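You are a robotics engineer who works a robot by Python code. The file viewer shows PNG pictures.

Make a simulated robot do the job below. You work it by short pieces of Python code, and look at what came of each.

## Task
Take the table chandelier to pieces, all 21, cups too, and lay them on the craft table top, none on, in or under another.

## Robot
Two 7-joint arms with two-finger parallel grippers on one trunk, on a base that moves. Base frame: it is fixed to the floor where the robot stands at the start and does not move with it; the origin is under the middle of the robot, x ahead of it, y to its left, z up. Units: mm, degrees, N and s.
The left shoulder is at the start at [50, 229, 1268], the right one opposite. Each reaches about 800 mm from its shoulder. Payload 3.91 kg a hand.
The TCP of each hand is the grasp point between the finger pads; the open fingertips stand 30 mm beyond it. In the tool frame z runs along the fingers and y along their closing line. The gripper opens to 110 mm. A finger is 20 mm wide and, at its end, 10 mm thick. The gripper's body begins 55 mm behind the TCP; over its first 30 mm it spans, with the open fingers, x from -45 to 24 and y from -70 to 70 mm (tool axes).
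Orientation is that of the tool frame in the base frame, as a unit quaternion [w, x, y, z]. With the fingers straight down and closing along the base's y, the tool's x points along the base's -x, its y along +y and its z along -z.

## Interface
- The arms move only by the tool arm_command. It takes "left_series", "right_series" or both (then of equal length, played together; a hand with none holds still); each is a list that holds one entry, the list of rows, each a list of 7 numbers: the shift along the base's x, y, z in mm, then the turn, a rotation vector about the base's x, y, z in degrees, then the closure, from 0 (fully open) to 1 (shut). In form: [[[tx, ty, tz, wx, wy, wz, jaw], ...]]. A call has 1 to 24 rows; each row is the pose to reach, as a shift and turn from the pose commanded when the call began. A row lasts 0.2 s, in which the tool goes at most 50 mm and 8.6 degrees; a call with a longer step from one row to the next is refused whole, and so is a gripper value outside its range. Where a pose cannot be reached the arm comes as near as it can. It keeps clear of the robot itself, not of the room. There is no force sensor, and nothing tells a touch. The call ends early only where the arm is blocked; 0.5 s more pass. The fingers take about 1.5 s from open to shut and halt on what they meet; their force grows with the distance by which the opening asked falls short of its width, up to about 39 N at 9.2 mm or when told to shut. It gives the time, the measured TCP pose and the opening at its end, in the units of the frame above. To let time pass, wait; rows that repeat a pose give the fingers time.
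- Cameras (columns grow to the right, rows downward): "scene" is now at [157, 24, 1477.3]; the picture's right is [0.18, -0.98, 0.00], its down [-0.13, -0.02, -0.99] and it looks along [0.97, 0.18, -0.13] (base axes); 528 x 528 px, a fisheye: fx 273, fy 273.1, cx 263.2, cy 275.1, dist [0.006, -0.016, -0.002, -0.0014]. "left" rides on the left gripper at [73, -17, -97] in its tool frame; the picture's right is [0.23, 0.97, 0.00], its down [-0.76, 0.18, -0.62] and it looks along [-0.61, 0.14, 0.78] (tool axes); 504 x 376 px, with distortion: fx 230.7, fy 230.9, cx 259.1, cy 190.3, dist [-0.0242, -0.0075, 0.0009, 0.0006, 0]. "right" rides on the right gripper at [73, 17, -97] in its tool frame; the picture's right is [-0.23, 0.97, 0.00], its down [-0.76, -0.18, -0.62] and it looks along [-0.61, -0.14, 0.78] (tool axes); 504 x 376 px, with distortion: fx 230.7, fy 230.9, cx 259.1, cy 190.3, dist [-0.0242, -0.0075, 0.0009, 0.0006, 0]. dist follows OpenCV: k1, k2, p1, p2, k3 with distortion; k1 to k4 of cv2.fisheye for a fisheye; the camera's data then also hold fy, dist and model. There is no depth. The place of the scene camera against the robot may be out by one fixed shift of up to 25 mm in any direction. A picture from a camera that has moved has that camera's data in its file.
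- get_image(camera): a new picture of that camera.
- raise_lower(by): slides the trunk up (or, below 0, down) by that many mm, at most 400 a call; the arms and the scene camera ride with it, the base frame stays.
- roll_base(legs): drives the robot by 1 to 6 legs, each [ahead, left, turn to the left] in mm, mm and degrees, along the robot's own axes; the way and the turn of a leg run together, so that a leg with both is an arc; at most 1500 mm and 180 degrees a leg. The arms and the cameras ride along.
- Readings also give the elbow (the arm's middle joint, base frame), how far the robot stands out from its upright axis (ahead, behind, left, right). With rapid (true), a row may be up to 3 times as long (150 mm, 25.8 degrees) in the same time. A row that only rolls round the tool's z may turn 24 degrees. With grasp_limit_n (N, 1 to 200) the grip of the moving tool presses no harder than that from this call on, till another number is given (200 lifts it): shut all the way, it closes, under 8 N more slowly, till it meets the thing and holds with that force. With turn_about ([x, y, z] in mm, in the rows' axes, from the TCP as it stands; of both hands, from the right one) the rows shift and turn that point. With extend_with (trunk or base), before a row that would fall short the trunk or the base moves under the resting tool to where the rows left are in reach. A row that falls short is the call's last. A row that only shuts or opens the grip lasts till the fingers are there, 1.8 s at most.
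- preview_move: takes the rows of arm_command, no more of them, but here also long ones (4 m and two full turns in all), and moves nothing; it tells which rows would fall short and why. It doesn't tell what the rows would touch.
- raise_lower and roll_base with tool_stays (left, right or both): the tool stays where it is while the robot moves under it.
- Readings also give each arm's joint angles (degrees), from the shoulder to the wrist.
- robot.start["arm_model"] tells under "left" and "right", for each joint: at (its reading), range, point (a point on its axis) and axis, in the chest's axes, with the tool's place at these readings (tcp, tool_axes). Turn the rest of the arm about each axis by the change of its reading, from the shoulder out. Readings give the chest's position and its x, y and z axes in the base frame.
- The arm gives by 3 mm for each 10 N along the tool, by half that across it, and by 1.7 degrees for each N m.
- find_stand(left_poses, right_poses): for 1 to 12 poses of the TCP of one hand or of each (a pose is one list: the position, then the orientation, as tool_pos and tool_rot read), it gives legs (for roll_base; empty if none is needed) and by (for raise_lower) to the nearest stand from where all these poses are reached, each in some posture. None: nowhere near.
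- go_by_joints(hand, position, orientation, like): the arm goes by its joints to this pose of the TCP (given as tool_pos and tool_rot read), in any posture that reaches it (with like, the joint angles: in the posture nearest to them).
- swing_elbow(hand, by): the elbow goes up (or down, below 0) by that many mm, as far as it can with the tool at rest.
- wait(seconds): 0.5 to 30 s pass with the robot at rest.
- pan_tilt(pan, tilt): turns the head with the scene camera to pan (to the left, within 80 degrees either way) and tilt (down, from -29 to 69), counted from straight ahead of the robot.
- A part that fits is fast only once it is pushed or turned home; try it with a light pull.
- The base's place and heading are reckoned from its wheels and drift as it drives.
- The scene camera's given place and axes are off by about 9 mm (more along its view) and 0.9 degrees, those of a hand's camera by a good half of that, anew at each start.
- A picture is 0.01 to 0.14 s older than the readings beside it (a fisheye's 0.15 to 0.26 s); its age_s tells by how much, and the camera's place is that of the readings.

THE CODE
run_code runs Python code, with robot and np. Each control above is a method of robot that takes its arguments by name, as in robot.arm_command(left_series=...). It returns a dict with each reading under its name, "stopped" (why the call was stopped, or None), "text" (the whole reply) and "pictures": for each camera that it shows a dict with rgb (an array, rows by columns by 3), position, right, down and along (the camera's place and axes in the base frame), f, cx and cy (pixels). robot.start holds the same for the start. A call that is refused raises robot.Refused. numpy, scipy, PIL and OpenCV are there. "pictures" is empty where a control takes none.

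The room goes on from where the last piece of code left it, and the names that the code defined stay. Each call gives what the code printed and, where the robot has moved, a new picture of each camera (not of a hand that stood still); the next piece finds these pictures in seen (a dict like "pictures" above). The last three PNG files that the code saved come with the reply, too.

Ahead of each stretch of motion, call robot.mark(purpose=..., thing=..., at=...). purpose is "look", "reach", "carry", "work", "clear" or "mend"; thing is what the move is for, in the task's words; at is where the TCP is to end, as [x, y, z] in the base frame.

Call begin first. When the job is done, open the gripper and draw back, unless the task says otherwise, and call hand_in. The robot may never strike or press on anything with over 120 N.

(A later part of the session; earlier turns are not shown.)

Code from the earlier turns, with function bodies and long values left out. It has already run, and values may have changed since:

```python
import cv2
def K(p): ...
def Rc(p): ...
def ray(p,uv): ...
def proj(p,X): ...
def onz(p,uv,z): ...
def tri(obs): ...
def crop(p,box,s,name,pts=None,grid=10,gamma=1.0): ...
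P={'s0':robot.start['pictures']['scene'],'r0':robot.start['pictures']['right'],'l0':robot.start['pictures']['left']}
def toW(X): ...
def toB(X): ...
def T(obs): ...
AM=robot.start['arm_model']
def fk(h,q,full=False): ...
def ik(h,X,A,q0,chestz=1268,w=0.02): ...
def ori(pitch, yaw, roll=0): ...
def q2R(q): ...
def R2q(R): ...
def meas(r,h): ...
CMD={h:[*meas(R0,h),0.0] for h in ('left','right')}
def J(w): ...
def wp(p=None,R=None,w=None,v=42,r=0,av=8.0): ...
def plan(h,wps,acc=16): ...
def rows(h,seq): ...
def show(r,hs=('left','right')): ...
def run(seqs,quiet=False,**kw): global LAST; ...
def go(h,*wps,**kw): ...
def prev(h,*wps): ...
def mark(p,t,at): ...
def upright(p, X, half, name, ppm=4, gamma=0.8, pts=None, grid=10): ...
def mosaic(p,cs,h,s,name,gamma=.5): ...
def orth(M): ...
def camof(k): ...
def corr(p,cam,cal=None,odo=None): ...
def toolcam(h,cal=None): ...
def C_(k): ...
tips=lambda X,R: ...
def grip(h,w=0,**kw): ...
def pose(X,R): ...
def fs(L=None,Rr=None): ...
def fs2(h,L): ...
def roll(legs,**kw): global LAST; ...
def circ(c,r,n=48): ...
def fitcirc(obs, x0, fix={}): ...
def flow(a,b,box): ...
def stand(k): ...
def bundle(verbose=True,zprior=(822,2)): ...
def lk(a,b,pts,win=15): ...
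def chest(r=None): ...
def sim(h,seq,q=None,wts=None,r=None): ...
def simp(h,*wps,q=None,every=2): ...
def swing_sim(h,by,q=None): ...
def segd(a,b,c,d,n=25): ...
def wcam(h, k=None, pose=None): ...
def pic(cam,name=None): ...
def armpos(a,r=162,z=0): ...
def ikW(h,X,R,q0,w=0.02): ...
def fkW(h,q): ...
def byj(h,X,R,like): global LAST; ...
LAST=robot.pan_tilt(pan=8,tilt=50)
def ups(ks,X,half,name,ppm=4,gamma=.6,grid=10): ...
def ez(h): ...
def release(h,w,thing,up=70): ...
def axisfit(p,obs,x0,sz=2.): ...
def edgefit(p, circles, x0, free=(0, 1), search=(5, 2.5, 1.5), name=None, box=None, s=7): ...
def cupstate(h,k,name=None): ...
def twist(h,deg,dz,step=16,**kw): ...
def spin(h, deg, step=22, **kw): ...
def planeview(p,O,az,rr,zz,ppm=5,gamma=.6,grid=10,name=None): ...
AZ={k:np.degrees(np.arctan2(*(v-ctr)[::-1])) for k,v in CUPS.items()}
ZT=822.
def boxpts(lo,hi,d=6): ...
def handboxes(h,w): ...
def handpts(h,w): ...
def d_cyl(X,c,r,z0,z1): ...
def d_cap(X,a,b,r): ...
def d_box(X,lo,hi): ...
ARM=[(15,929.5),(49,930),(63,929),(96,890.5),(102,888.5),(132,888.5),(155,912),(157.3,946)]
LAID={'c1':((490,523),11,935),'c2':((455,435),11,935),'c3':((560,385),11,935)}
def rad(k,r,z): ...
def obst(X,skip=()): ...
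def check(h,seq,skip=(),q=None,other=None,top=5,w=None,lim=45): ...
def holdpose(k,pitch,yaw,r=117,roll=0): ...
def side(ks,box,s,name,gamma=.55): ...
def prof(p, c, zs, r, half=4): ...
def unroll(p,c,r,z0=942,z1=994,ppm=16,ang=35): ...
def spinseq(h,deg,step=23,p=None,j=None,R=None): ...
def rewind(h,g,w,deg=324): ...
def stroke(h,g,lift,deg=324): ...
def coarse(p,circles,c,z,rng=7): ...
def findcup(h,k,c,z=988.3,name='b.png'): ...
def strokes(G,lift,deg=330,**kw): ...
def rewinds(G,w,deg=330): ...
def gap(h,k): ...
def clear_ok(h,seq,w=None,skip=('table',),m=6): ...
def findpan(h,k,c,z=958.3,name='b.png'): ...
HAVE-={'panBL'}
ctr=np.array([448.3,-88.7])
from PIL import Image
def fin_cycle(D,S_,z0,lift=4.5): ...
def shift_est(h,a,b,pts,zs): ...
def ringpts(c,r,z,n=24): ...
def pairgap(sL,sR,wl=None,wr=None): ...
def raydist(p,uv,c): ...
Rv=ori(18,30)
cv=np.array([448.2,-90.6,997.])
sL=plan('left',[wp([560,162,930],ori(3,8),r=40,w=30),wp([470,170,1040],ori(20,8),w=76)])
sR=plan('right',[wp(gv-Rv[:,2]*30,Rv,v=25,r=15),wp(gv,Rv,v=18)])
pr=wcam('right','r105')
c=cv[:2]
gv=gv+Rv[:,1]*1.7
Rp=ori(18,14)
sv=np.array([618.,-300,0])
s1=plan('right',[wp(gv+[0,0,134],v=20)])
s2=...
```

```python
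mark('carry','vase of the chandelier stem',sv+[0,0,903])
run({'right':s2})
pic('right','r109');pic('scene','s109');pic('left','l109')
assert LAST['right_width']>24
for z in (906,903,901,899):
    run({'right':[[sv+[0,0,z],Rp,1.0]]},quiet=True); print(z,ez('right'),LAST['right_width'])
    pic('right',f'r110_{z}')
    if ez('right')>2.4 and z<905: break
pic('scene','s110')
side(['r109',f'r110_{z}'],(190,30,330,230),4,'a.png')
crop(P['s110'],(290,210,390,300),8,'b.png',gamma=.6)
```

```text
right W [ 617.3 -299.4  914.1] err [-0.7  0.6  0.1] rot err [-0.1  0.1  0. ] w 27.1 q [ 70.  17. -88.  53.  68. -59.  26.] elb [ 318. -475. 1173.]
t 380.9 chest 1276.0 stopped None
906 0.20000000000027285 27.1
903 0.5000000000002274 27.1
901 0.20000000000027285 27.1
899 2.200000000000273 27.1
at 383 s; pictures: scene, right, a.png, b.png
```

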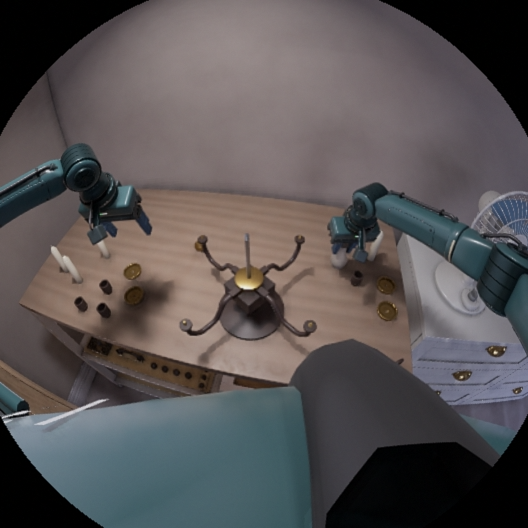

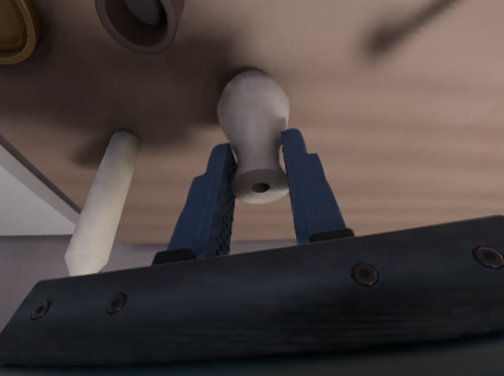

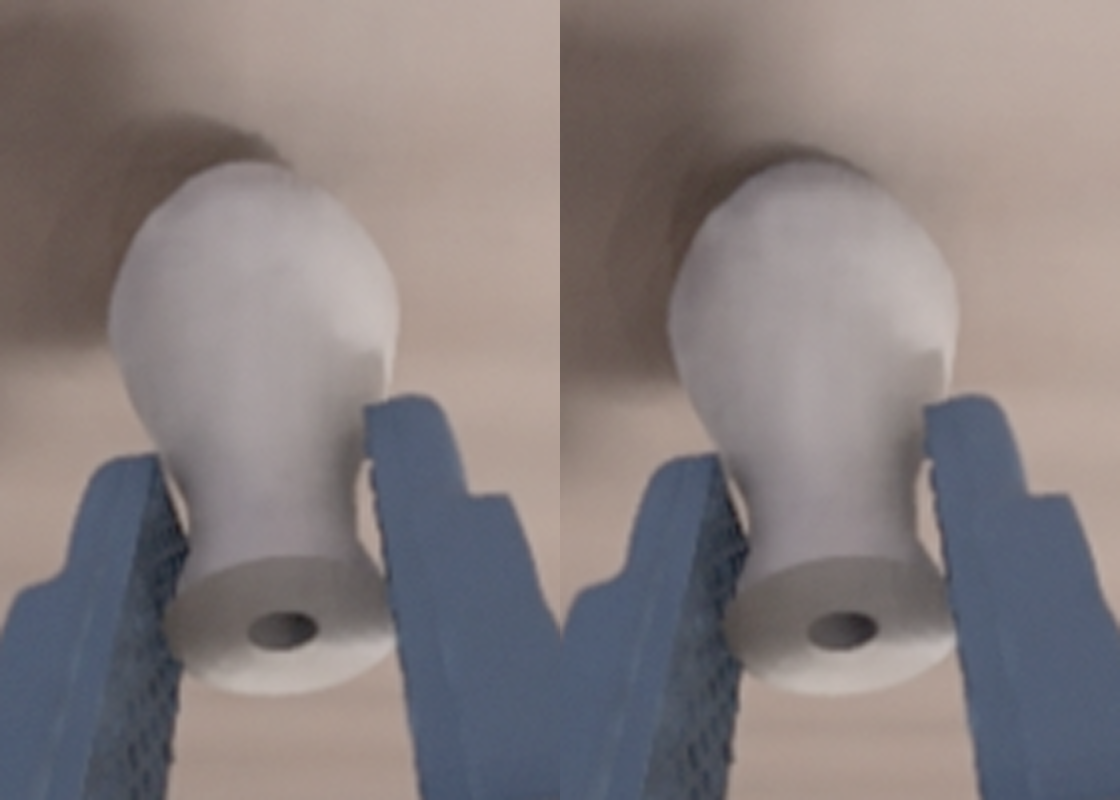

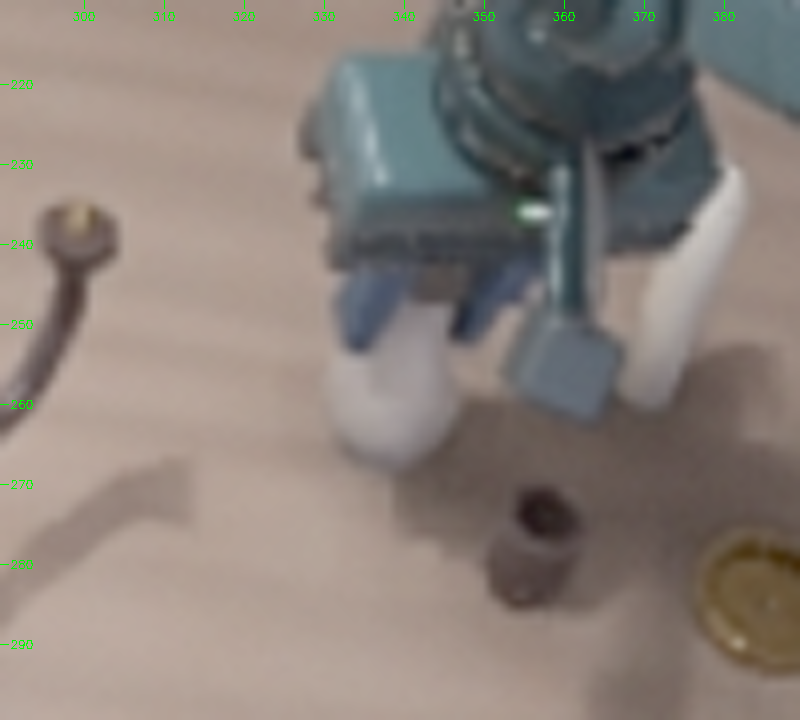

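```python
pp=[(124,133),(140,52),(180,15),(100,15),(30,50),(86,272),(165,25),(70,258),(38,20)]
ks=['r109','r110_906','r110_903','r110_901','r110_899']
for a,b in zip(ks,ks[1:]): print(a,b,lk(a,b,pp).round(2).tolist())
```

```text
r109 r110_906 [[-4.559999942779541, 5.559999942779541], [-10.859999656677246, 2.7799999713897705], [-5.650000095367432, 4.309999942779541], [-11.789999961853027, -9.770000457763672], [-9.1899995803833, 4.650000095367432], [-7.610000133514404, 1.0099999904632568], [-6.050000190734863, 3.799999952316284], [-9.350000381469727, 2.6500000953674316], [-9.949999809265137, 5.710000038146973]]
r110_906 r110_903 [[-0.3400000035762787, 2.799999952316284], [-14.920000076293945, -2.75], [-0.27000001072883606, 0.46000000834465027], [-4.909999847412109, -2.440000057220459], [-2.7699999809265137, 2.930000066757202], [-4.340000152587891, 1.590000033378601], [-1.3300000429153442, 3.319999933242798], [1.5199999809265137, 12.229999542236328], [-3.0399999618530273, 2.5]]
r110_903 r110_901 [[-1.159999966621399, 1.8700000047683716], [-3.940000057220459, 1.850000023841858], [-0.7699999809265137, 1.1699999570846558], [-3.8299999237060547, -1.2899999618530273], [-2.8399999141693115, 2.0199999809265137], [0.9300000071525574, -0.18000000715255737], [-1.25, 2.2899999618530273], [-3.2200000286102295, 3.2100000381469727], [-3.490000009536743, -0.5799999833106995]]
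r110_901 r110_899 [[-0.25, -0.029999999329447746], [-0.03999999910593033, -0.23000000417232513], [0.009999999776482582, -0.6399999856948853], [-0.6299999952316284, -1.3799999952316284], [0.05000000074505806, -0.5199999809265137], [0.5400000214576721, -0.10000000149011612], [-0.1899999976158142, 0.029999999329447746], [0.10999999940395355, -0.05999999865889549], [0.17000000178813934, 1.0099999904632568]]
at 383 s; pictures: none, as the robot has not moved
```

```python
print(AM['right']['range'],AM['left']['range']); print(ARM,ctr,AZ,ZT)
S=C_('s110')
for nm,uv,zs_ in (('fanbase',(462,287),(780,820,860)),('chest corner near-left',(425,338),(780,820,860)),('chest corner far-left',(404,226),(780,820,860)),('fan head left',(468,232),(950,1050,1150)),('fan head c',(515,240),(950,1050,1150))):
    print(nm,[toW(onz(S,np.array(uv,float),z)).round().tolist() for z in zs_])
print([k for k in P][-40:])
```

```text
[[-66.0, 170.0], [-23.0, 147.0], [-147.0, 147.0], [2.0, 144.0], [-164.0, 164.0], [-115.0, 115.0], [-172.0, 172.0]] [[-66.0, 170.0], [-23.0, 147.0], [-147.0, 147.0], [2.0, 144.0], [-164.0, 164.0], [-115.0, 115.0], [-172.0, 172.0]]
[(15, 929.5), (49, 930), (63, 929), (96, 890.5), (102, 888.5), (132, 888.5), (155, 912), (157.3, 946)] [448.3 -88.7] {'FR': np.float64(-126.52532858804071), 'FL': np.float64(142.61846520739053), 'BL': np.float64(53.62218787603868), 'BR': np.float64(-37.609004709493085)} 822.0
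fanbase [[633.0, -754.0, 780.0], [598.0, -714.0, 820.0], [562.0, -674.0, 860.0]]
chest corner near-left [[438.0, -557.0, 780.0], [415.0, -530.0, 820.0], [393.0, -504.0, 860.0]]
chest corner far-left [[898.0, -585.0, 780.0], [844.0, -556.0, 820.0], [791.0, -528.0, 860.0]]
fan head left [[705.0, -703.0, 950.0], [563.0, -574.0, 1050.0], [421.0, -446.0, 1150.0]]
fan head c [[732.0, -960.0, 950.0], [584.0, -770.0, 1050.0], [435.0, -580.0, 1150.0]]
['r93', 'r94', 's94', 'l94', 'r95', 'r96', 's96', 'r97', 'l98', 'r98', 's98', 'l99', 'l100', 'l101', 'r101', 's101', 'l102', 'r102', 'l103', 's103', 'l104', 'r104', 's104', 'r105', 'l105', 's105', 'r106', 'r107', 's107', 'r108', 's108', 'l108', 'r109', 's109', 'l109', 'r110_906', 'r110_903', 'r110_901', 'r110_899', 's110']
at 383 s; pictures: none, as the robot has not moved
```

```python
ctr=np.array([447.2,-89.0])
vp=sv+Rp@np.array([3.5,0,30]); LAID['vase_']=((float(vp[0]),float(vp[1])),23,902); print(vp)
HEAD={'FR':AZ['FR']+270,'BR':AZ['BR']+90,'FL':AZ['FL']-270,'BL':AZ['BL']-90}
def armgrasp(k,pitch=85,past=6.5,z=923.5,riser=None):
    R=ori(pitch,HEAD[k],180); c=rad(k,157.3,z) if riser is None else np.array(riser,float)
    return c-R[:,2]*(30-past),R
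for k in HEAD: print(k,HEAD[k],armgrasp(k)[0])
sav=dict(CMD)
CMD['right']=[sv+[0,0,901]-Rp[:,2]*50,Rp,J(52)]
g,Rg=armgrasp('FR')
Rm=ori(30,150,180)
sR=plan('right',[wp([560,-320,1020],ori(0,0),r=40),wp([470,-305,1010],ori(45,150,180),r=40),wp(g-Rg[:,2]*55,Rg,w=40,r=20),wp(g,Rg,v=20)])
o=sim('right',sR)
for (X,R,j),(q,pp_,e) in list(zip(sR,o))[::2]: print(X.round(),q.round(),pp_[3].round(),pp_[5].round(),round(e,1))
qFR=check('right',sR,top=7)
CMD.update(sav)
```

```text
[ 623.8 -298.6  -29.6]
FR 143.4746714119593 [ 372.4 -229.3  925.5]
BR 52.390995290506915 [ 557.5 -203.5  925.5]
FL -127.38153479260947 [336.4  25.1 925.5]
BL -36.37781212396132 [521.6  51.5 925.5]
[ 595. -307.  961.] [ 74.  22. -87.  64.  70. -68.  33.] [ 316. -502. 1196.] [ 548. -317. 1145.] 0.0
[ 565. -316. 1004.] [ 78.  22. -85.  65.  78. -84.  40.] [ 321. -504. 1218.] [ 555. -317. 1194.] 0.0
[ 540. -316. 1015.] [ 78.  21. -82.  60.  87. -93.  45.] [ 323. -497. 1219.] [ 570. -326. 1203.] 0.0
[ 515. -313. 1015.] [  76.   20.  -79.   55.   95. -100.   49.] [ 323. -491. 1209.] [ 583. -340. 1191.] 0.0
[ 491. -308. 1011.] [  73.   19.  -77.   50.  103. -105.   56.] [ 320. -488. 1194.] [ 589. -357. 1166.] 0.0
[ 468. -300.  999.] [  69.   18.  -74.   45.  111. -109.   60.] [ 315. -483. 1173.] [ 591. -372. 1125.] 0.2
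[ 445. -285.  973.] [  64.   13.  -72.   33.  117. -114.   56.] [ 310. -454. 1145.] [ 587. -378. 1058.] 0.0
[ 425. -269.  943.] [  62.   -5.  -80.    2.  127. -115.   40.] [ 306. -360. 1136.] [ 571. -346.  995.] 40.4
[ 400. -250.  929.] [  58.   -4.  -81.    2.  133. -115.   43.] [ 295. -361. 1115.] [ 549. -347.  955.] 33.9
[ 372. -229.  926.] [  57.  -23.  -88.    2.  128. -115.   13.] [ 266. -265. 1126.] [ 502. -157.  974.] 146.4
right 19 rows; ik err 161.8 limit margin [ 91.   0.  59.   0.  31.   0. 112.] end q [  57.  -23.  -88.    2.  128. -115.   13.] elb [ 266. -265. 1126.] wr [ 502. -157.  974.]
    [('armBR', 3.6, 'forearm', 18), ('armFR', 8.7, 'f+', 18), ('c4', 17.5, 'wrist', 14), ('cap', 19.0, 'forearm', 18), ('vase_', 21.1, 'wrist', 17), ('hub', 23.4, 'forearm', 18), ('rod', 31.6, 'forearm', 18)]
at 383 s; pictures: none, as the robot has not moved
```

```python
sav=dict(CMD)
CMD['right']=[sv+[0,0,901]-Rp[:,2]*50,Rp,J(52)]
for hd,pt in ((128,82),(122,82),(116,82),(122,75)):
    HEAD['FR']=hd; g,Rg=armgrasp('FR',pt)
    sR=plan('right',[wp([540,-320,1020],ori(5,10),r=40),wp([430,-310,1000],ori(45,hd,180),r=40),wp(g-Rg[:,2]*55,Rg,w=40,r=20),wp(g,Rg,v=20)])
    print(hd,pt); qFR=check('right',sR,top=5)
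CMD.update(sav)
```

```text
128 82
right 21 rows; ik err 0.0 limit margin [92. 46. 60. 45. 29. 14. 88.] end q [ 44.  24. -68.  57. 134. -93.  68.] elb [ 241. -513. 1073.] wr [ 484. -382.  953.]
    [('armFR', 8.6, 'f+', 20), ('vase_', 32.4, 'f+', 0)]
122 82
right 22 rows; ik err 0.1 limit margin [92. 46. 60. 54. 27. 21. 82.] end q [ 41.  28. -66.  63. 136. -86.  70.] elb [ 225. -533. 1069.] wr [ 466. -395.  953.]
    [('armFR', 8.7, 'f+', 21), ('vase_', 32.0, 'f+', 0), ('finial_', 43.9, 'body', 19)]
116 82
right 22 rows; ik err 0.1 limit margin [92. 46. 60. 62. 26. 26. 78.] end q [ 38.  31. -65.  69. 137. -79.  71.] elb [ 209. -551. 1066.] wr [ 446. -405.  953.]
    [('armFR', 9.0, 'f+', 21), ('finial_', 31.5, 'body', 19), ('vase_', 32.6, 'f+', 0)]
122 75
right 21 rows; ik err 0.1 limit margin [92. 46. 60. 62. 31. 25. 82.] end q [ 43.  31. -68.  70. 131. -81.  74.] elb [ 227. -547. 1080.] wr [ 463. -390.  979.]
    [('armFR', 8.3, 'f+', 20), ('vase_', 32.1, 'f+', 0)]
at 383 s; pictures: none, as the robot has not moved
```

```python
back=sv+[0,0,901]-Rp[:,2]*55
mark('clear','vase of the chandelier stem',back)
run({'right':[[sv+[0,0,900.6],Rp,1.0],[sv+[0,0,900.6],Rp,J(50)]]},quiet=True)
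pic('right','r111')
go('right',wp(back,v=22))
pic('right','r112');pic('scene','s112')
side(['r111','r112'],(190,10,330,230),3.5,'a.png')
HEAD['FR']=128; g,Rg=armgrasp('FR',82)
sR=plan('right',[wp([530,-320,1010],ori(5,10),r=40),wp([440,-310,990],ori(45,128,180),r=40),wp(g-Rg[:,2]*50,Rg,w=40)])
Rk=ori(42,8); ck=np.array([446.8,-88.9,937.5]); gk=ck-Rk@np.array([4.8,0,25.3])
sL=plan('left',[wp([385,60,1065],ori(34,8),r=60),wp(gk-Rk[:,2]*105,Rk,r=45),wp(gk-Rk[:,2]*28,Rk,v=25)])
check('right',sR,other=sL[-1]); check('left',sL,other=sR[-1],top=8); print(pairgap(sL,sR),gk)
check('left',[[gk,Rk,J(76)]],other=sR[-1],top=8)
```

```text
right W [ 603.5 -303.6  953.4] err [2.  0.6 0.1] rot err [-0.1 -0.1 -0. ] w 50.3 q [ 74.  22. -89.  64.  69. -64.  32.] elb [ 317. -504. 1196.]
t 385.1 chest 1273.1 stopped None
right 18 rows; ik err 0.2 limit margin [91. 47. 58. 46. 27. 15. 90.] end q [  49.   24.  -70.   48.  137. -100.   65.] elb [ 257. -512. 1087.] wr [ 514. -421.  960.]
    [('vase_', 36.0, 'f-', 0), ('armFR', 41.2, 'f+', 17)]
left 12 rows; ik err 0.2 limit margin [89. 51. 46.  5. 97. 12. 64.] end q [  70.   29. -101.  120.   24.  -92.  105.] elb [ 297.  185. 1174.] wr [ 289. -111. 1122.]
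    [('cap', 14.7, 'f-', 11), ('armFR', 16.8, 'f-', 11), ('armFL', 16.9, 'f+', 11), ('hub', 28.5, 'f+', 11), ('rod', 29.8, 'body', 11), ('armBR', 37.4, 'f-', 11), ('armBL', 37.6, 'f+', 11)]
[341. 323. 295. 269. 244. 205. 164. 130. 114. 113. 118. 121. 118. 109. 101.  94.  90.  89.] [433.6 -90.8 959.5]
left 1 rows; ik err 0.0 limit margin [103.  52.  48.  29. 143.  27.  70.] end q [ 67.  29. -99. 115.  21. -88. 102.] elb [ 290.  186. 1158.] wr [ 308. -108. 1101.]
    [('hub', 7.5, 'f+', 0), ('cap', 8.8, 'f-', 0), ('rod', 11.1, 'body', 0), ('armBR', 13.8, 'f-', 0), ('armBL', 14.0, 'f+', 0), ('armFR', 14.1, 'f-', 0), ('armFL', 14.3, 'f+', 0)]
at 385 s; pictures: scene, right, a.png
```

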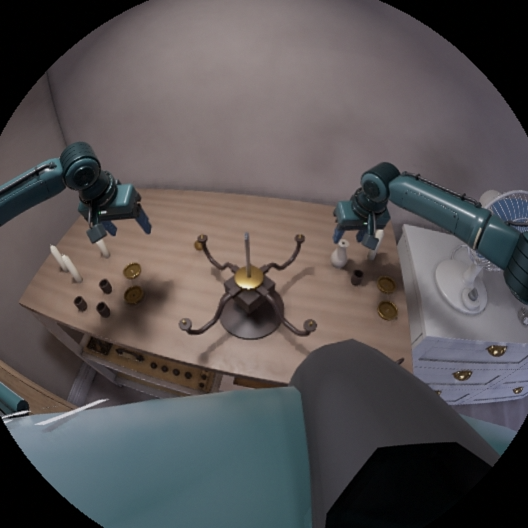

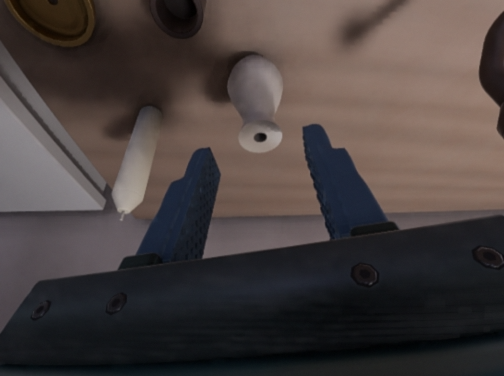

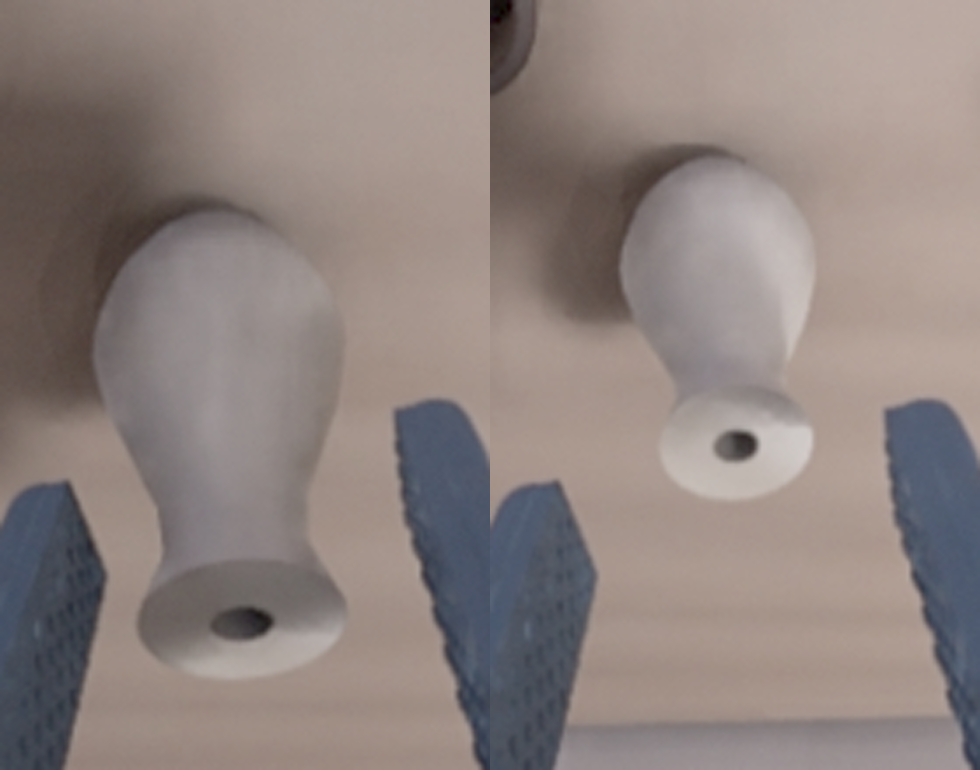

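```python
Rk=ori(42,4); gk=ck-Rk@np.array([4.8,0,25.3])
sL=plan('left',[wp([395,-10,1055],ori(30,0),r=60),wp(gk-Rk[:,2]*85,Rk,r=40),wp(gk-Rk[:,2]*26,Rk,v=25)])
check('left',sL,other=sR[-1],top=8); print(pairgap(sL,sR))
clear_ok('left',sL,m=8); clear_ok('right',sR,m=15)
pv=robot.preview_move(left_series=rows('left',sL+[sL[-1]]*(len(sR)-len(sL))),right_series=rows('right',sR)); print(pv['text'][:600])
```

```text
left 11 rows; ik err 0.1 limit margin [88. 54. 45. 10. 96. 19. 68.] end q [  70.   31. -102.  121.   23.  -89.  102.] elb [ 292.  195. 1176.] wr [ 289. -100. 1120.]
    [('cap', 13.6, 'f-', 10), ('armFR', 14.6, 'f-', 10), ('armFL', 17.8, 'f+', 10), ('hub', 26.9, 'f+', 10), ('rod', 27.9, 'f-', 6), ('armBL', 34.7, 'f+', 10), ('armBR', 36.8, 'f-', 10)]
[338. 314. 280. 248. 220. 189. 149. 123. 116. 119. 124. 123. 119. 111. 103.  96.  91.  90.]
every row is in reach
at 385 s; pictures: scene
```

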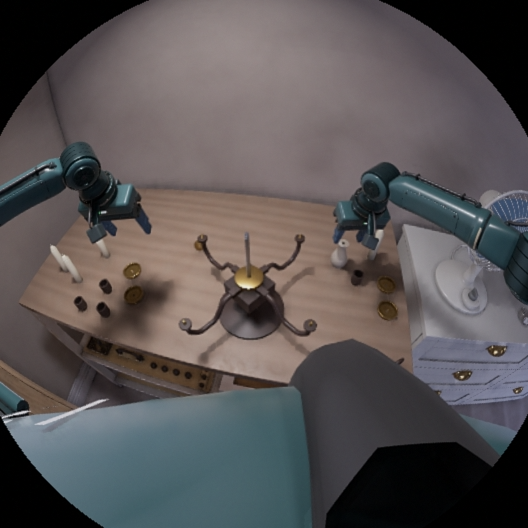

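```python
mark('reach','cap of the chandelier hub',gk)
run({'left':sL,'right':sR})
pic('left','l113');pic('right','r113');pic('scene','s113')
pl=wcam('left','l113'); c=ck[:2]
crop(P['l113'],(170,90,340,240),6,'a.png',pts=np.vstack([proj(pl,ringpts(c,29,936,48)),proj(pl,ringpts(c,29,939,48)),proj(pl,ringpts(c,3.7,946,12))]),gamma=.6)
```

```text
left W [414.  -90.9 979.6] err [-2.2  0.2  0.8] rot err [-0.2  0.2  0.1] w 75.6 q [  72.   31. -103.  121.   23.  -88.  104.] elb [ 296.  193. 1184.]
right W [ 398.  -273.7  934.4] err [-0.4 -0.9  0.7] rot err [-0.3 -0.3 -0. ] w 40.6 q [  49.   24.  -69.   48.  136. -100.   65.] elb [ 256. -514. 1091.]
t 389.4 chest 1273.4 stopped None
at 389 s; pictures: scene, right, left, a.png
```

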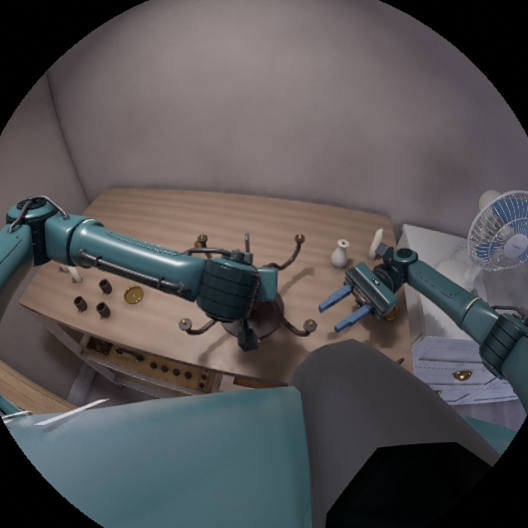

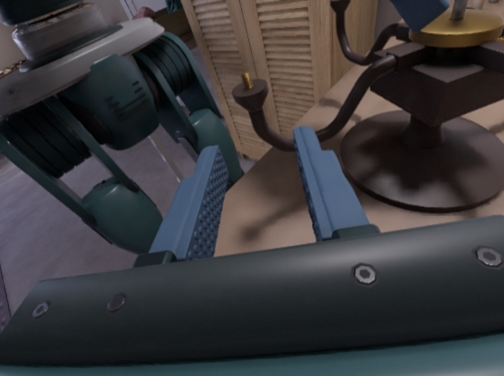

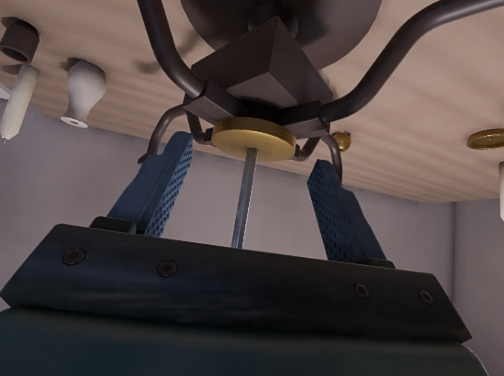

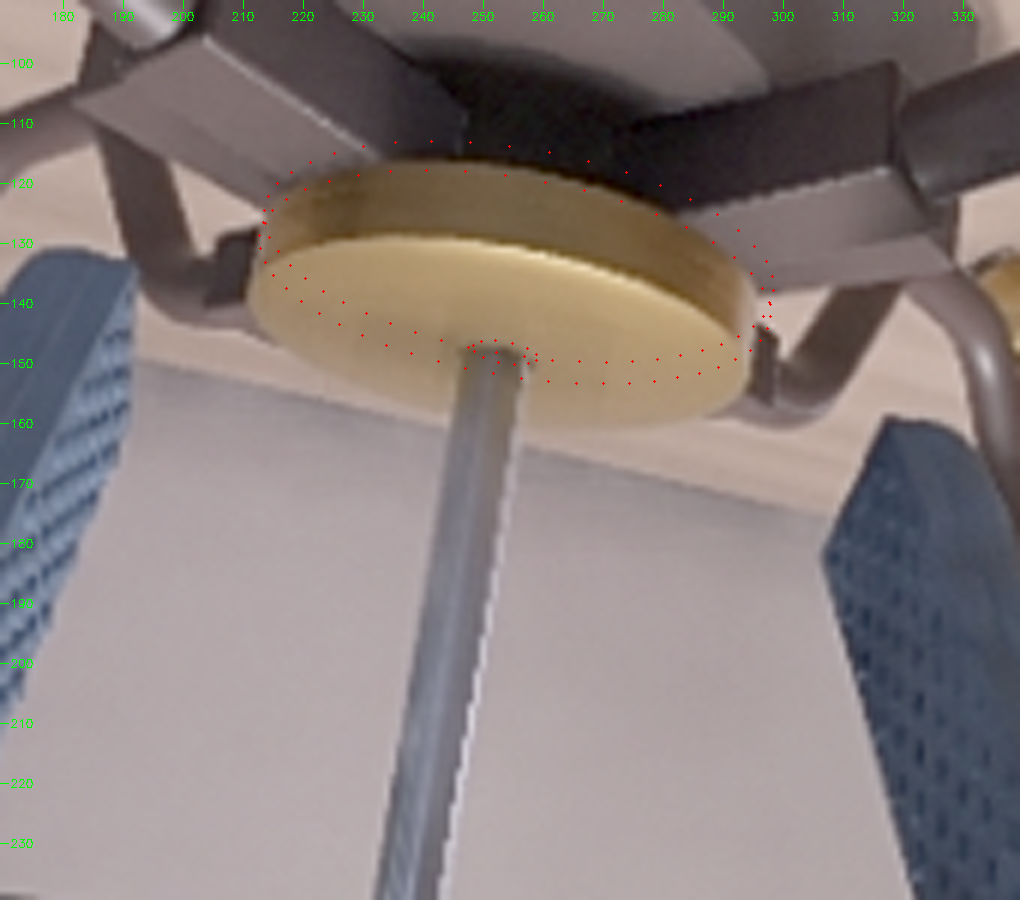

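```python
from scipy.optimize import least_squares
top=np.array([(210.4,138),(213,133.3),(220,130.2),(230,128.6),(240,128.5),(250,129.3),(260,131),(270,133.5),(280,137.3),(290,143.5),(294.6,150.5),(290,157),(280,160),(270,161),(262,160.7),(240,157.3),(230,153.5),(220,148.3),(213,143)])
bot=np.array([(220,119.3),(230,116.5),(240,115.8),(250,116.2),(260,117.8),(270,120.5),(280,124.7),(290,131.5)])
def resid(v,rfix=None):
    r=rfix or v[4]; o=[]
    for pts_,z in ((top,v[2]),(bot,v[3])):
        uv=proj(pl,ringpts(v[:2],r,z,720)); o+=[np.linalg.norm(uv-p,axis=1).min() for p in pts_]
    return np.array(o)
for r in (28,28.5,29,29.5):
    s=least_squares(lambda v:resid(v,r),[447,-89,945,937],diff_step=1e-4); print(r,s.x.round(1),np.abs(s.fun).mean().round(2))
crop(P['r113'],(225,55,345,175),7,'a.png',gamma=.5)
pr=wcam('right','r113'); print(proj(pr,toB(rad('FR',157.3,947))),proj(pr,toB(rad('FR',157.3,935))),proj(pr,toB(rad('FR',157.3,912))))
```

```text
28 [445.1 -90.1 945.9 938.4] 0.24
28.5 [447.6 -89.7 945.  937.4] 0.24
29 [450.1 -89.4 944.1 936.4] 0.25
29.5 [452.9 -88.8 943.1 935.2] 0.24
[250.3  89.4] [254.8 106.4] [262.1 134.4]
at 389 s; pictures: a.png
```

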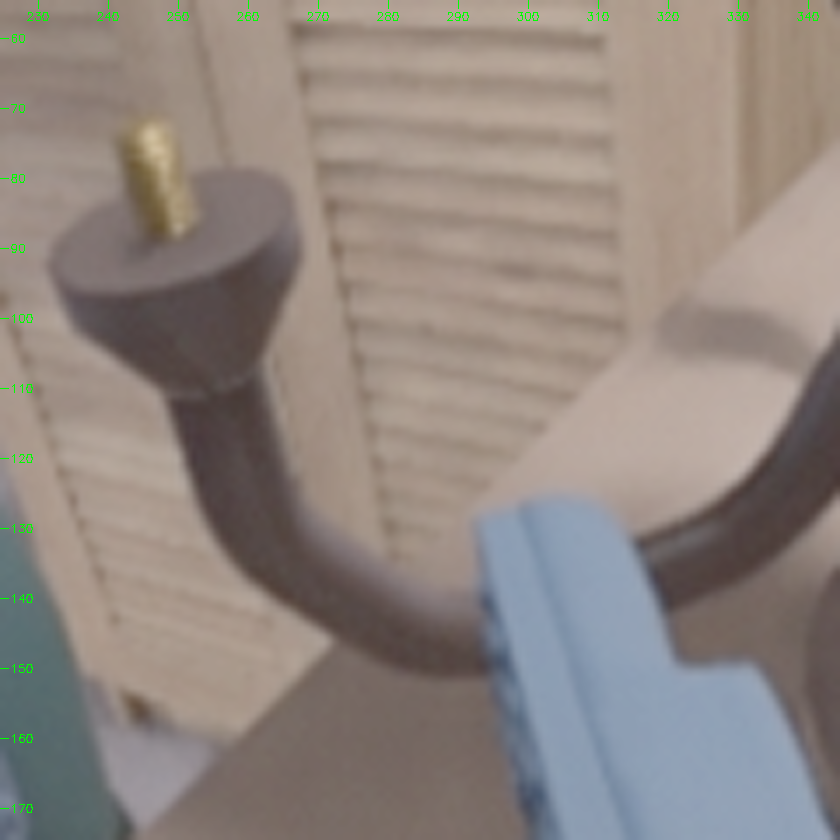

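```python
ck=np.array([447.4,-89.5,941.0]); gk=ck-Rk@np.array([4.8,0,25.3])
s=plan('left',[wp(gk,Rk,v=15,w=70)]); clear_ok('left',s,m=4)
mark('reach','cap of the chandelier hub',gk)
run({'left':s},grasp_limit_n=200)
pic('left','l114')
run({'left':[[gk,Rk,1.0]]})
pic('left','l115')
if 52<LAST['left_width']<59:
    mark('carry','cap of the chandelier hub',[630,200,850])
    go('left',wp(gk+[0,0,14],v=10))
pic('left','l116');pic('right','r116')
side(['l114','l115','l116'],(175,95,335,225),3,'a.png')
```

```text
left W [434.4 -88.9 962.8] err [ 0.3  1.5 -0.2] rot err [-0.1  0.2 -0. ] w 69.5 q [  71.   30. -103.  117.   22.  -84.  102.] elb [ 294.  193. 1181.]
t 390.4 chest 1273.4 stopped None
left W [432.  -89.2 963.7] err [-2.   1.2  0.7] rot err [-0.4  0.1  0.1] w 56.9 q [  71.   30. -103.  117.   22.  -84.  102.] elb [ 295.  192. 1176.]
t 391.4 chest 1273.4 stopped None
left W [433.7 -89.8 975.6] err [-0.4  0.7 -1.4] rot err [-0.3  0.   0.3] w 56.9 q [  72.   31. -102.  118.   24.  -85.  101.] elb [ 293.  195. 1185.]
t 392.3 chest 1273.4 stopped None
at 392 s; pictures: scene, left, a.png
```

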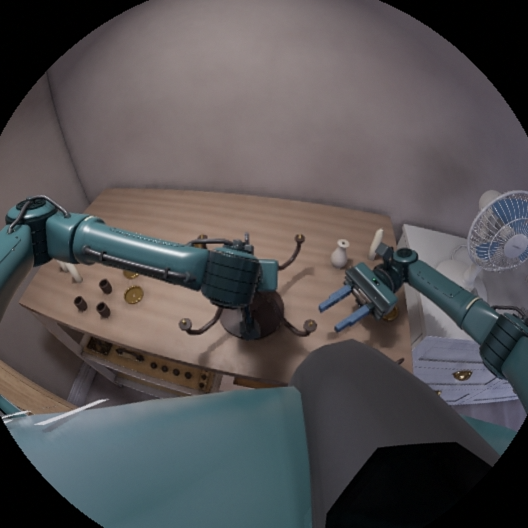

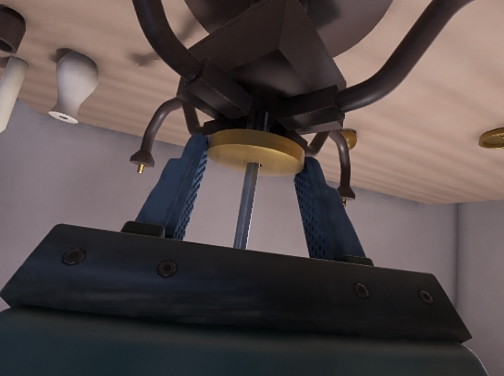

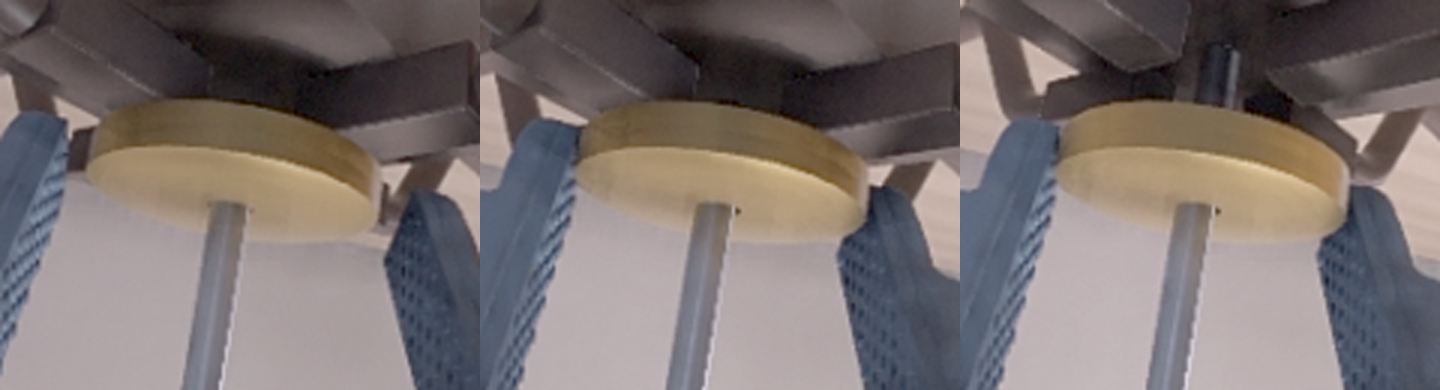

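```python
HAVE.discard('cap')
s1=plan('left',[wp(gk+[0,0,140],v=20)]); check('left',s1,w=57)
run({'left':s1})
pic('left','l117');pic('scene','s117');pic('right','r117')
side(['l116','l117'],(175,60,335,225),4,'a.png')
Rq=ori(42,14); sc=np.array([645.,215,0]); off=-Rq@np.array([4.8,0,25.3])
def capat(h): return sc+off+[0,0,821+3.7+h]
s2=plan('left',[wp([500,95,1085],ori(42,10),v=32,r=80),wp(capat(75),Rq,v=32,r=45),wp(capat(9),Rq,v=20)],acc=10)
check('left',s2,w=57,top=6); print(capat(0))
```

```text
left 7 rows; ik err 0.0 limit margin [ 86.  54.  46.  19. 122.  20.  72.] end q [ 84.  32. -90. 125.  42. -95.  96.] elb [ 305.  201. 1246.] wr [ 307.  -99. 1244.]
    [('rod', 10.6, 'body', 0), ('armFR', 30.5, 'f-', 0), ('armBL', 30.5, 'f+', 0), ('armFL', 31.6, 'f+', 0), ('armBR', 32.4, 'f-', 0)]
left W [ 434.1  -92.3 1104.1] err [ 0.  -1.9  1.1] rot err [-0.3  0.2  0.3] w 56.9 q [ 84.  32. -90. 125.  43. -95.  96.] elb [ 305.  196. 1248.]
t 394.0 chest 1273.5 stopped None
left 19 rows; ik err 0.0 limit margin [ 86.  57.  50.  18. 121.  21.  77.] end q [ 63.  39. -97.  53.  41. -28.  65.] elb [ 258.  232. 1155.] wr [509. 181. 997.]
    [('table', 4.7, 'f+', 18), ('rod', 6.6, 'f-', 1), ('panBL_', 42.6, 'cam', 18)]
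[632.  211.8 846.7]
at 394 s; pictures: scene, left, a.png
```

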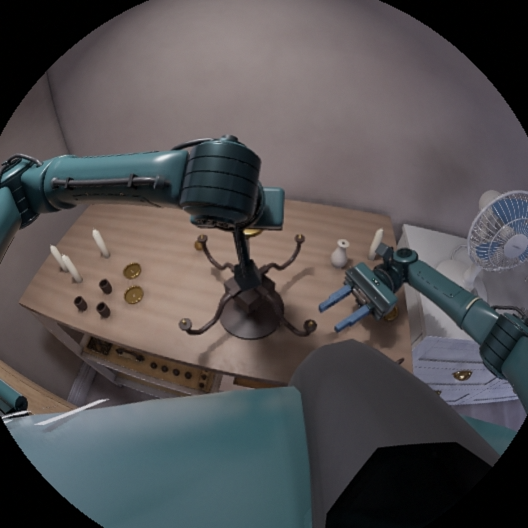

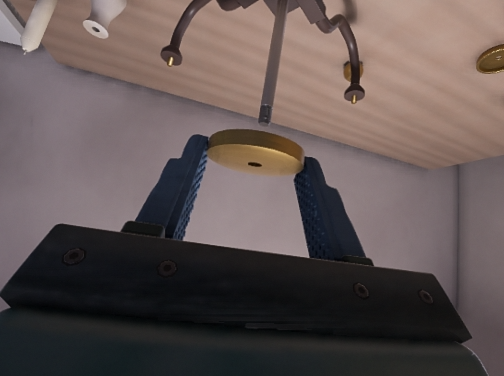

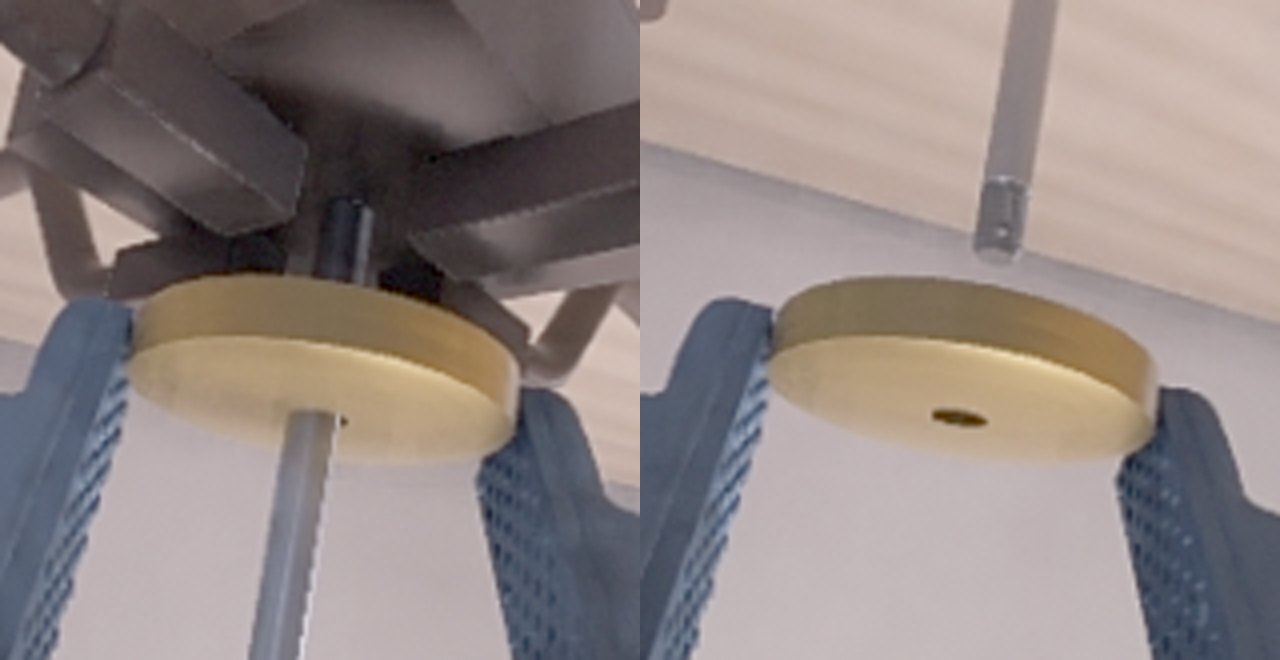

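```python
mark('carry','cap of the chandelier hub',capat(3))
run({'left':s2})
pic('left','l118')
assert LAST['left_width']>50
for hh in (3.5,1.0,-1.0):
    run({'left':[[capat(hh),Rq,1.0]]},quiet=True); print(hh,ez('left'),LAST['left_width'])
    pic('left',f'l119_{hh}')
    if ez('left')>2.0: break
pic('scene','s119')
side(['l118',f'l119_{hh}'],(175,90,335,225),4,'a.png')
```

```text
left W [631.7 209.9 853.8] err [-0.3 -1.9 -1.9] rot err [-0.5 -0.   0.3] w 56.9 q [ 63.  38. -97.  52.  42. -28.  65.] elb [ 260.  229. 1155.]
t 398.3 chest 1275.3 stopped None
3.5 -0.7133909951004398 56.9
1.0 1.6866090048995375 56.9
-1.0 3.4866090048996057 56.9
at 400 s; pictures: scene, left, a.png
```

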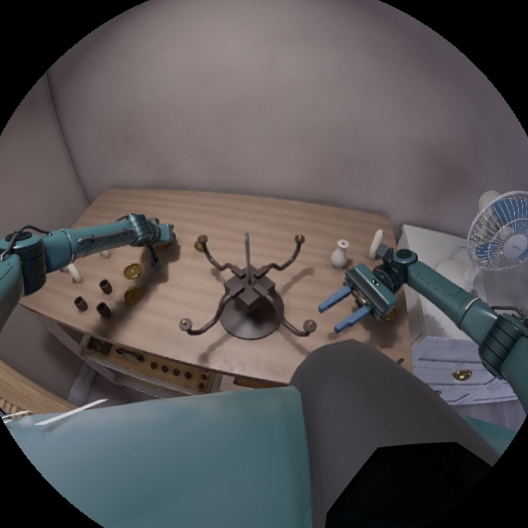

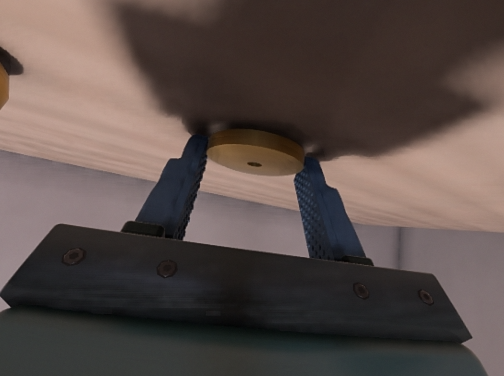

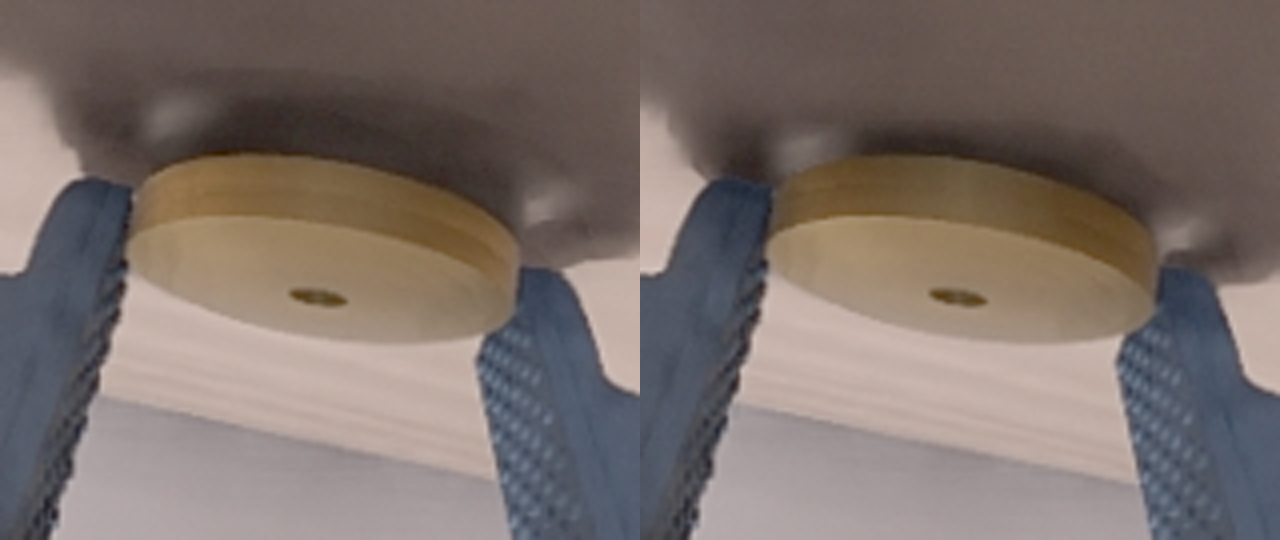

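```python
back=capat(3)+np.array([-22,-5,52.])
mark('clear','cap of the chandelier hub',back)
run({'left':[[capat(2.8),Rq,1.0],[capat(2.8),Rq,J(74)]]},quiet=True)
go('left',wp(back,v=25))
pic('left','l120'); LAID['cap_']=((645,215),29,830)
HEAD['FL']=-112; gL,RL=armgrasp('FL',82)
sL=plan('left',[wp([520,195,1000],ori(12,20),r=50),wp([410,130,995],ori(42,-112,180),r=40),wp(gL-RL[:,2]*50,RL,w=40)])
qFL=check('left',sL,top=6)
print(robot.preview_move(left_series=rows('left',sL))['text'][:400])
```

```text
left W [611.5 203.6 903.4] err [ 1.4 -3.2  1.7] rot err [0.1 0.3 0.3] w 74.0 q [ 67.  48. -96.  70.  38. -37.  70.] elb [ 238.  268. 1186.]
t 402.0 chest 1273.5 stopped None
left 19 rows; ik err 0.1 limit margin [89. 73. 50. 59.  7. 24. 97.] end q [ 48.  54. -84.  66. 157. -91.  53.] elb [ 183.  292. 1140.] wr [420. 248. 960.]
    [('armFL', 41.2, 'f-', 18)]
every row is in reach
at 402 s; pictures: scene, left
```

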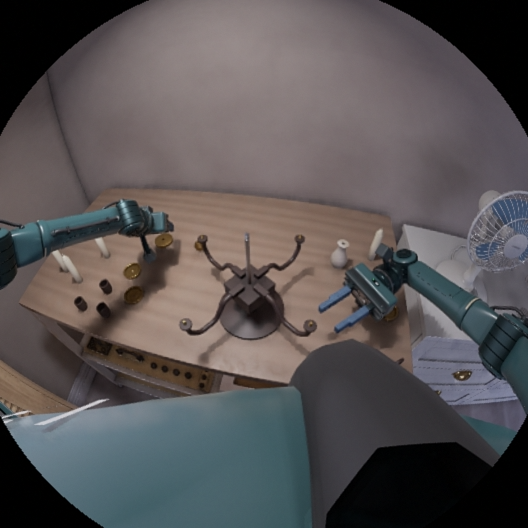

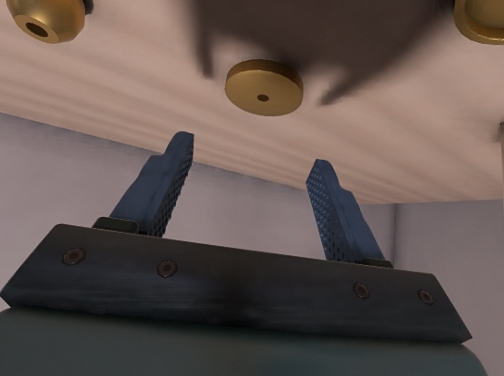

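```python
pic('right','r121');pic('scene','s121')
side(['r113','r121'],(225,50,345,170),6,'a.png',gamma=.5)
for k in ('r94','l98','l101','r91'):
    p=wcam(camof(k),k); print(k,[ (a,proj(p,toB(rad(a,157.3,947.5))).round(1).tolist()) for a in AZ])
def ellfit(p,pts_,r,x0,z=None):
    def f(v):
        uv=proj(p,ringpts(v[:2],r,z if z is not None else v[2],360)); return np.array([np.linalg.norm(uv-q,axis=1).min() for q in pts_])
    s=least_squares(f,x0[:2] if z is not None else x0,diff_step=1e-4); return s.x.round(1),np.abs(s.fun).mean().round(2)
def planev(p,X,az,ext,ppm=5,gamma=.5):
    a=np.radians(az); e=np.array([np.cos(a),np.sin(a),0]); us=np.arange(ext[0],ext[1],1/ppm); zs_=np.arange(ext[3],ext[2],-1/ppm)
    G=np.array([X[0],X[1],0])+us[None,:,None]*e+zs_[:,None,None]*np.array([0,0,1.])
    uv=proj(p,toB(G.reshape(-1,3))).reshape(len(zs_),len(us),2).astype(np.float32)
    im=np.ascontiguousarray((255*(cv2.remap(p['rgb'],uv[...,0],uv[...,1],cv2.INTER_CUBIC)/255.)**gamma).astype(np.uint8))
    for u in range(int(np.ceil(ext[0]/10))*10,ext[1],10):
        x=int((u-ext[0])*ppm); cv2.line(im,(x,0),(x,8),(0,255,0),1); cv2.putText(im,str(u),(x-10,20),0,.35,(0,255,0),1)
        for z in range(int(np.ceil(ext[2]/10))*10,ext[3],10): cv2.circle(im,(x,int((ext[3]-z)*ppm)),1,(0,255,0),-1)
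    for z in range(int(np.ceil(ext[2]/10))*10,ext[3],10): cv2.putText(im,str(z),(2,int((ext[3]-z)*ppm)+4),0,.35,(0,255,0),1)
    return im
Image.fromarray(planev(wcam('right','r121'),ctr,AZ['FR'],(-10,180,865,975),ppm=7)).save('b.png')
```

```text
r94 [('FR', [276.3, 189.6]), ('FL', [127.5, 103.4]), ('BL', [223.4, -129.4]), ('BR', [405.9, 58.3])]
l98 [('FR', [99.7, 39.1]), ('FL', [328.1, -107.3]), ('BL', [375.5, 137.5]), ('BR', [218.4, 196.5])]
l101 [('FR', [100.6, 39.4]), ('FL', [327.5, -105.9]), ('BL', [374.9, 137.3]), ('BR', [218.6, 196.0])]
r91 [('FR', [278.1, 209.4]), ('FL', [108.9, 117.4]), ('BL', [215.9, -152.5]), ('BR', [429.3, 67.2])]
at 402 s; pictures: a.png, b.png
```

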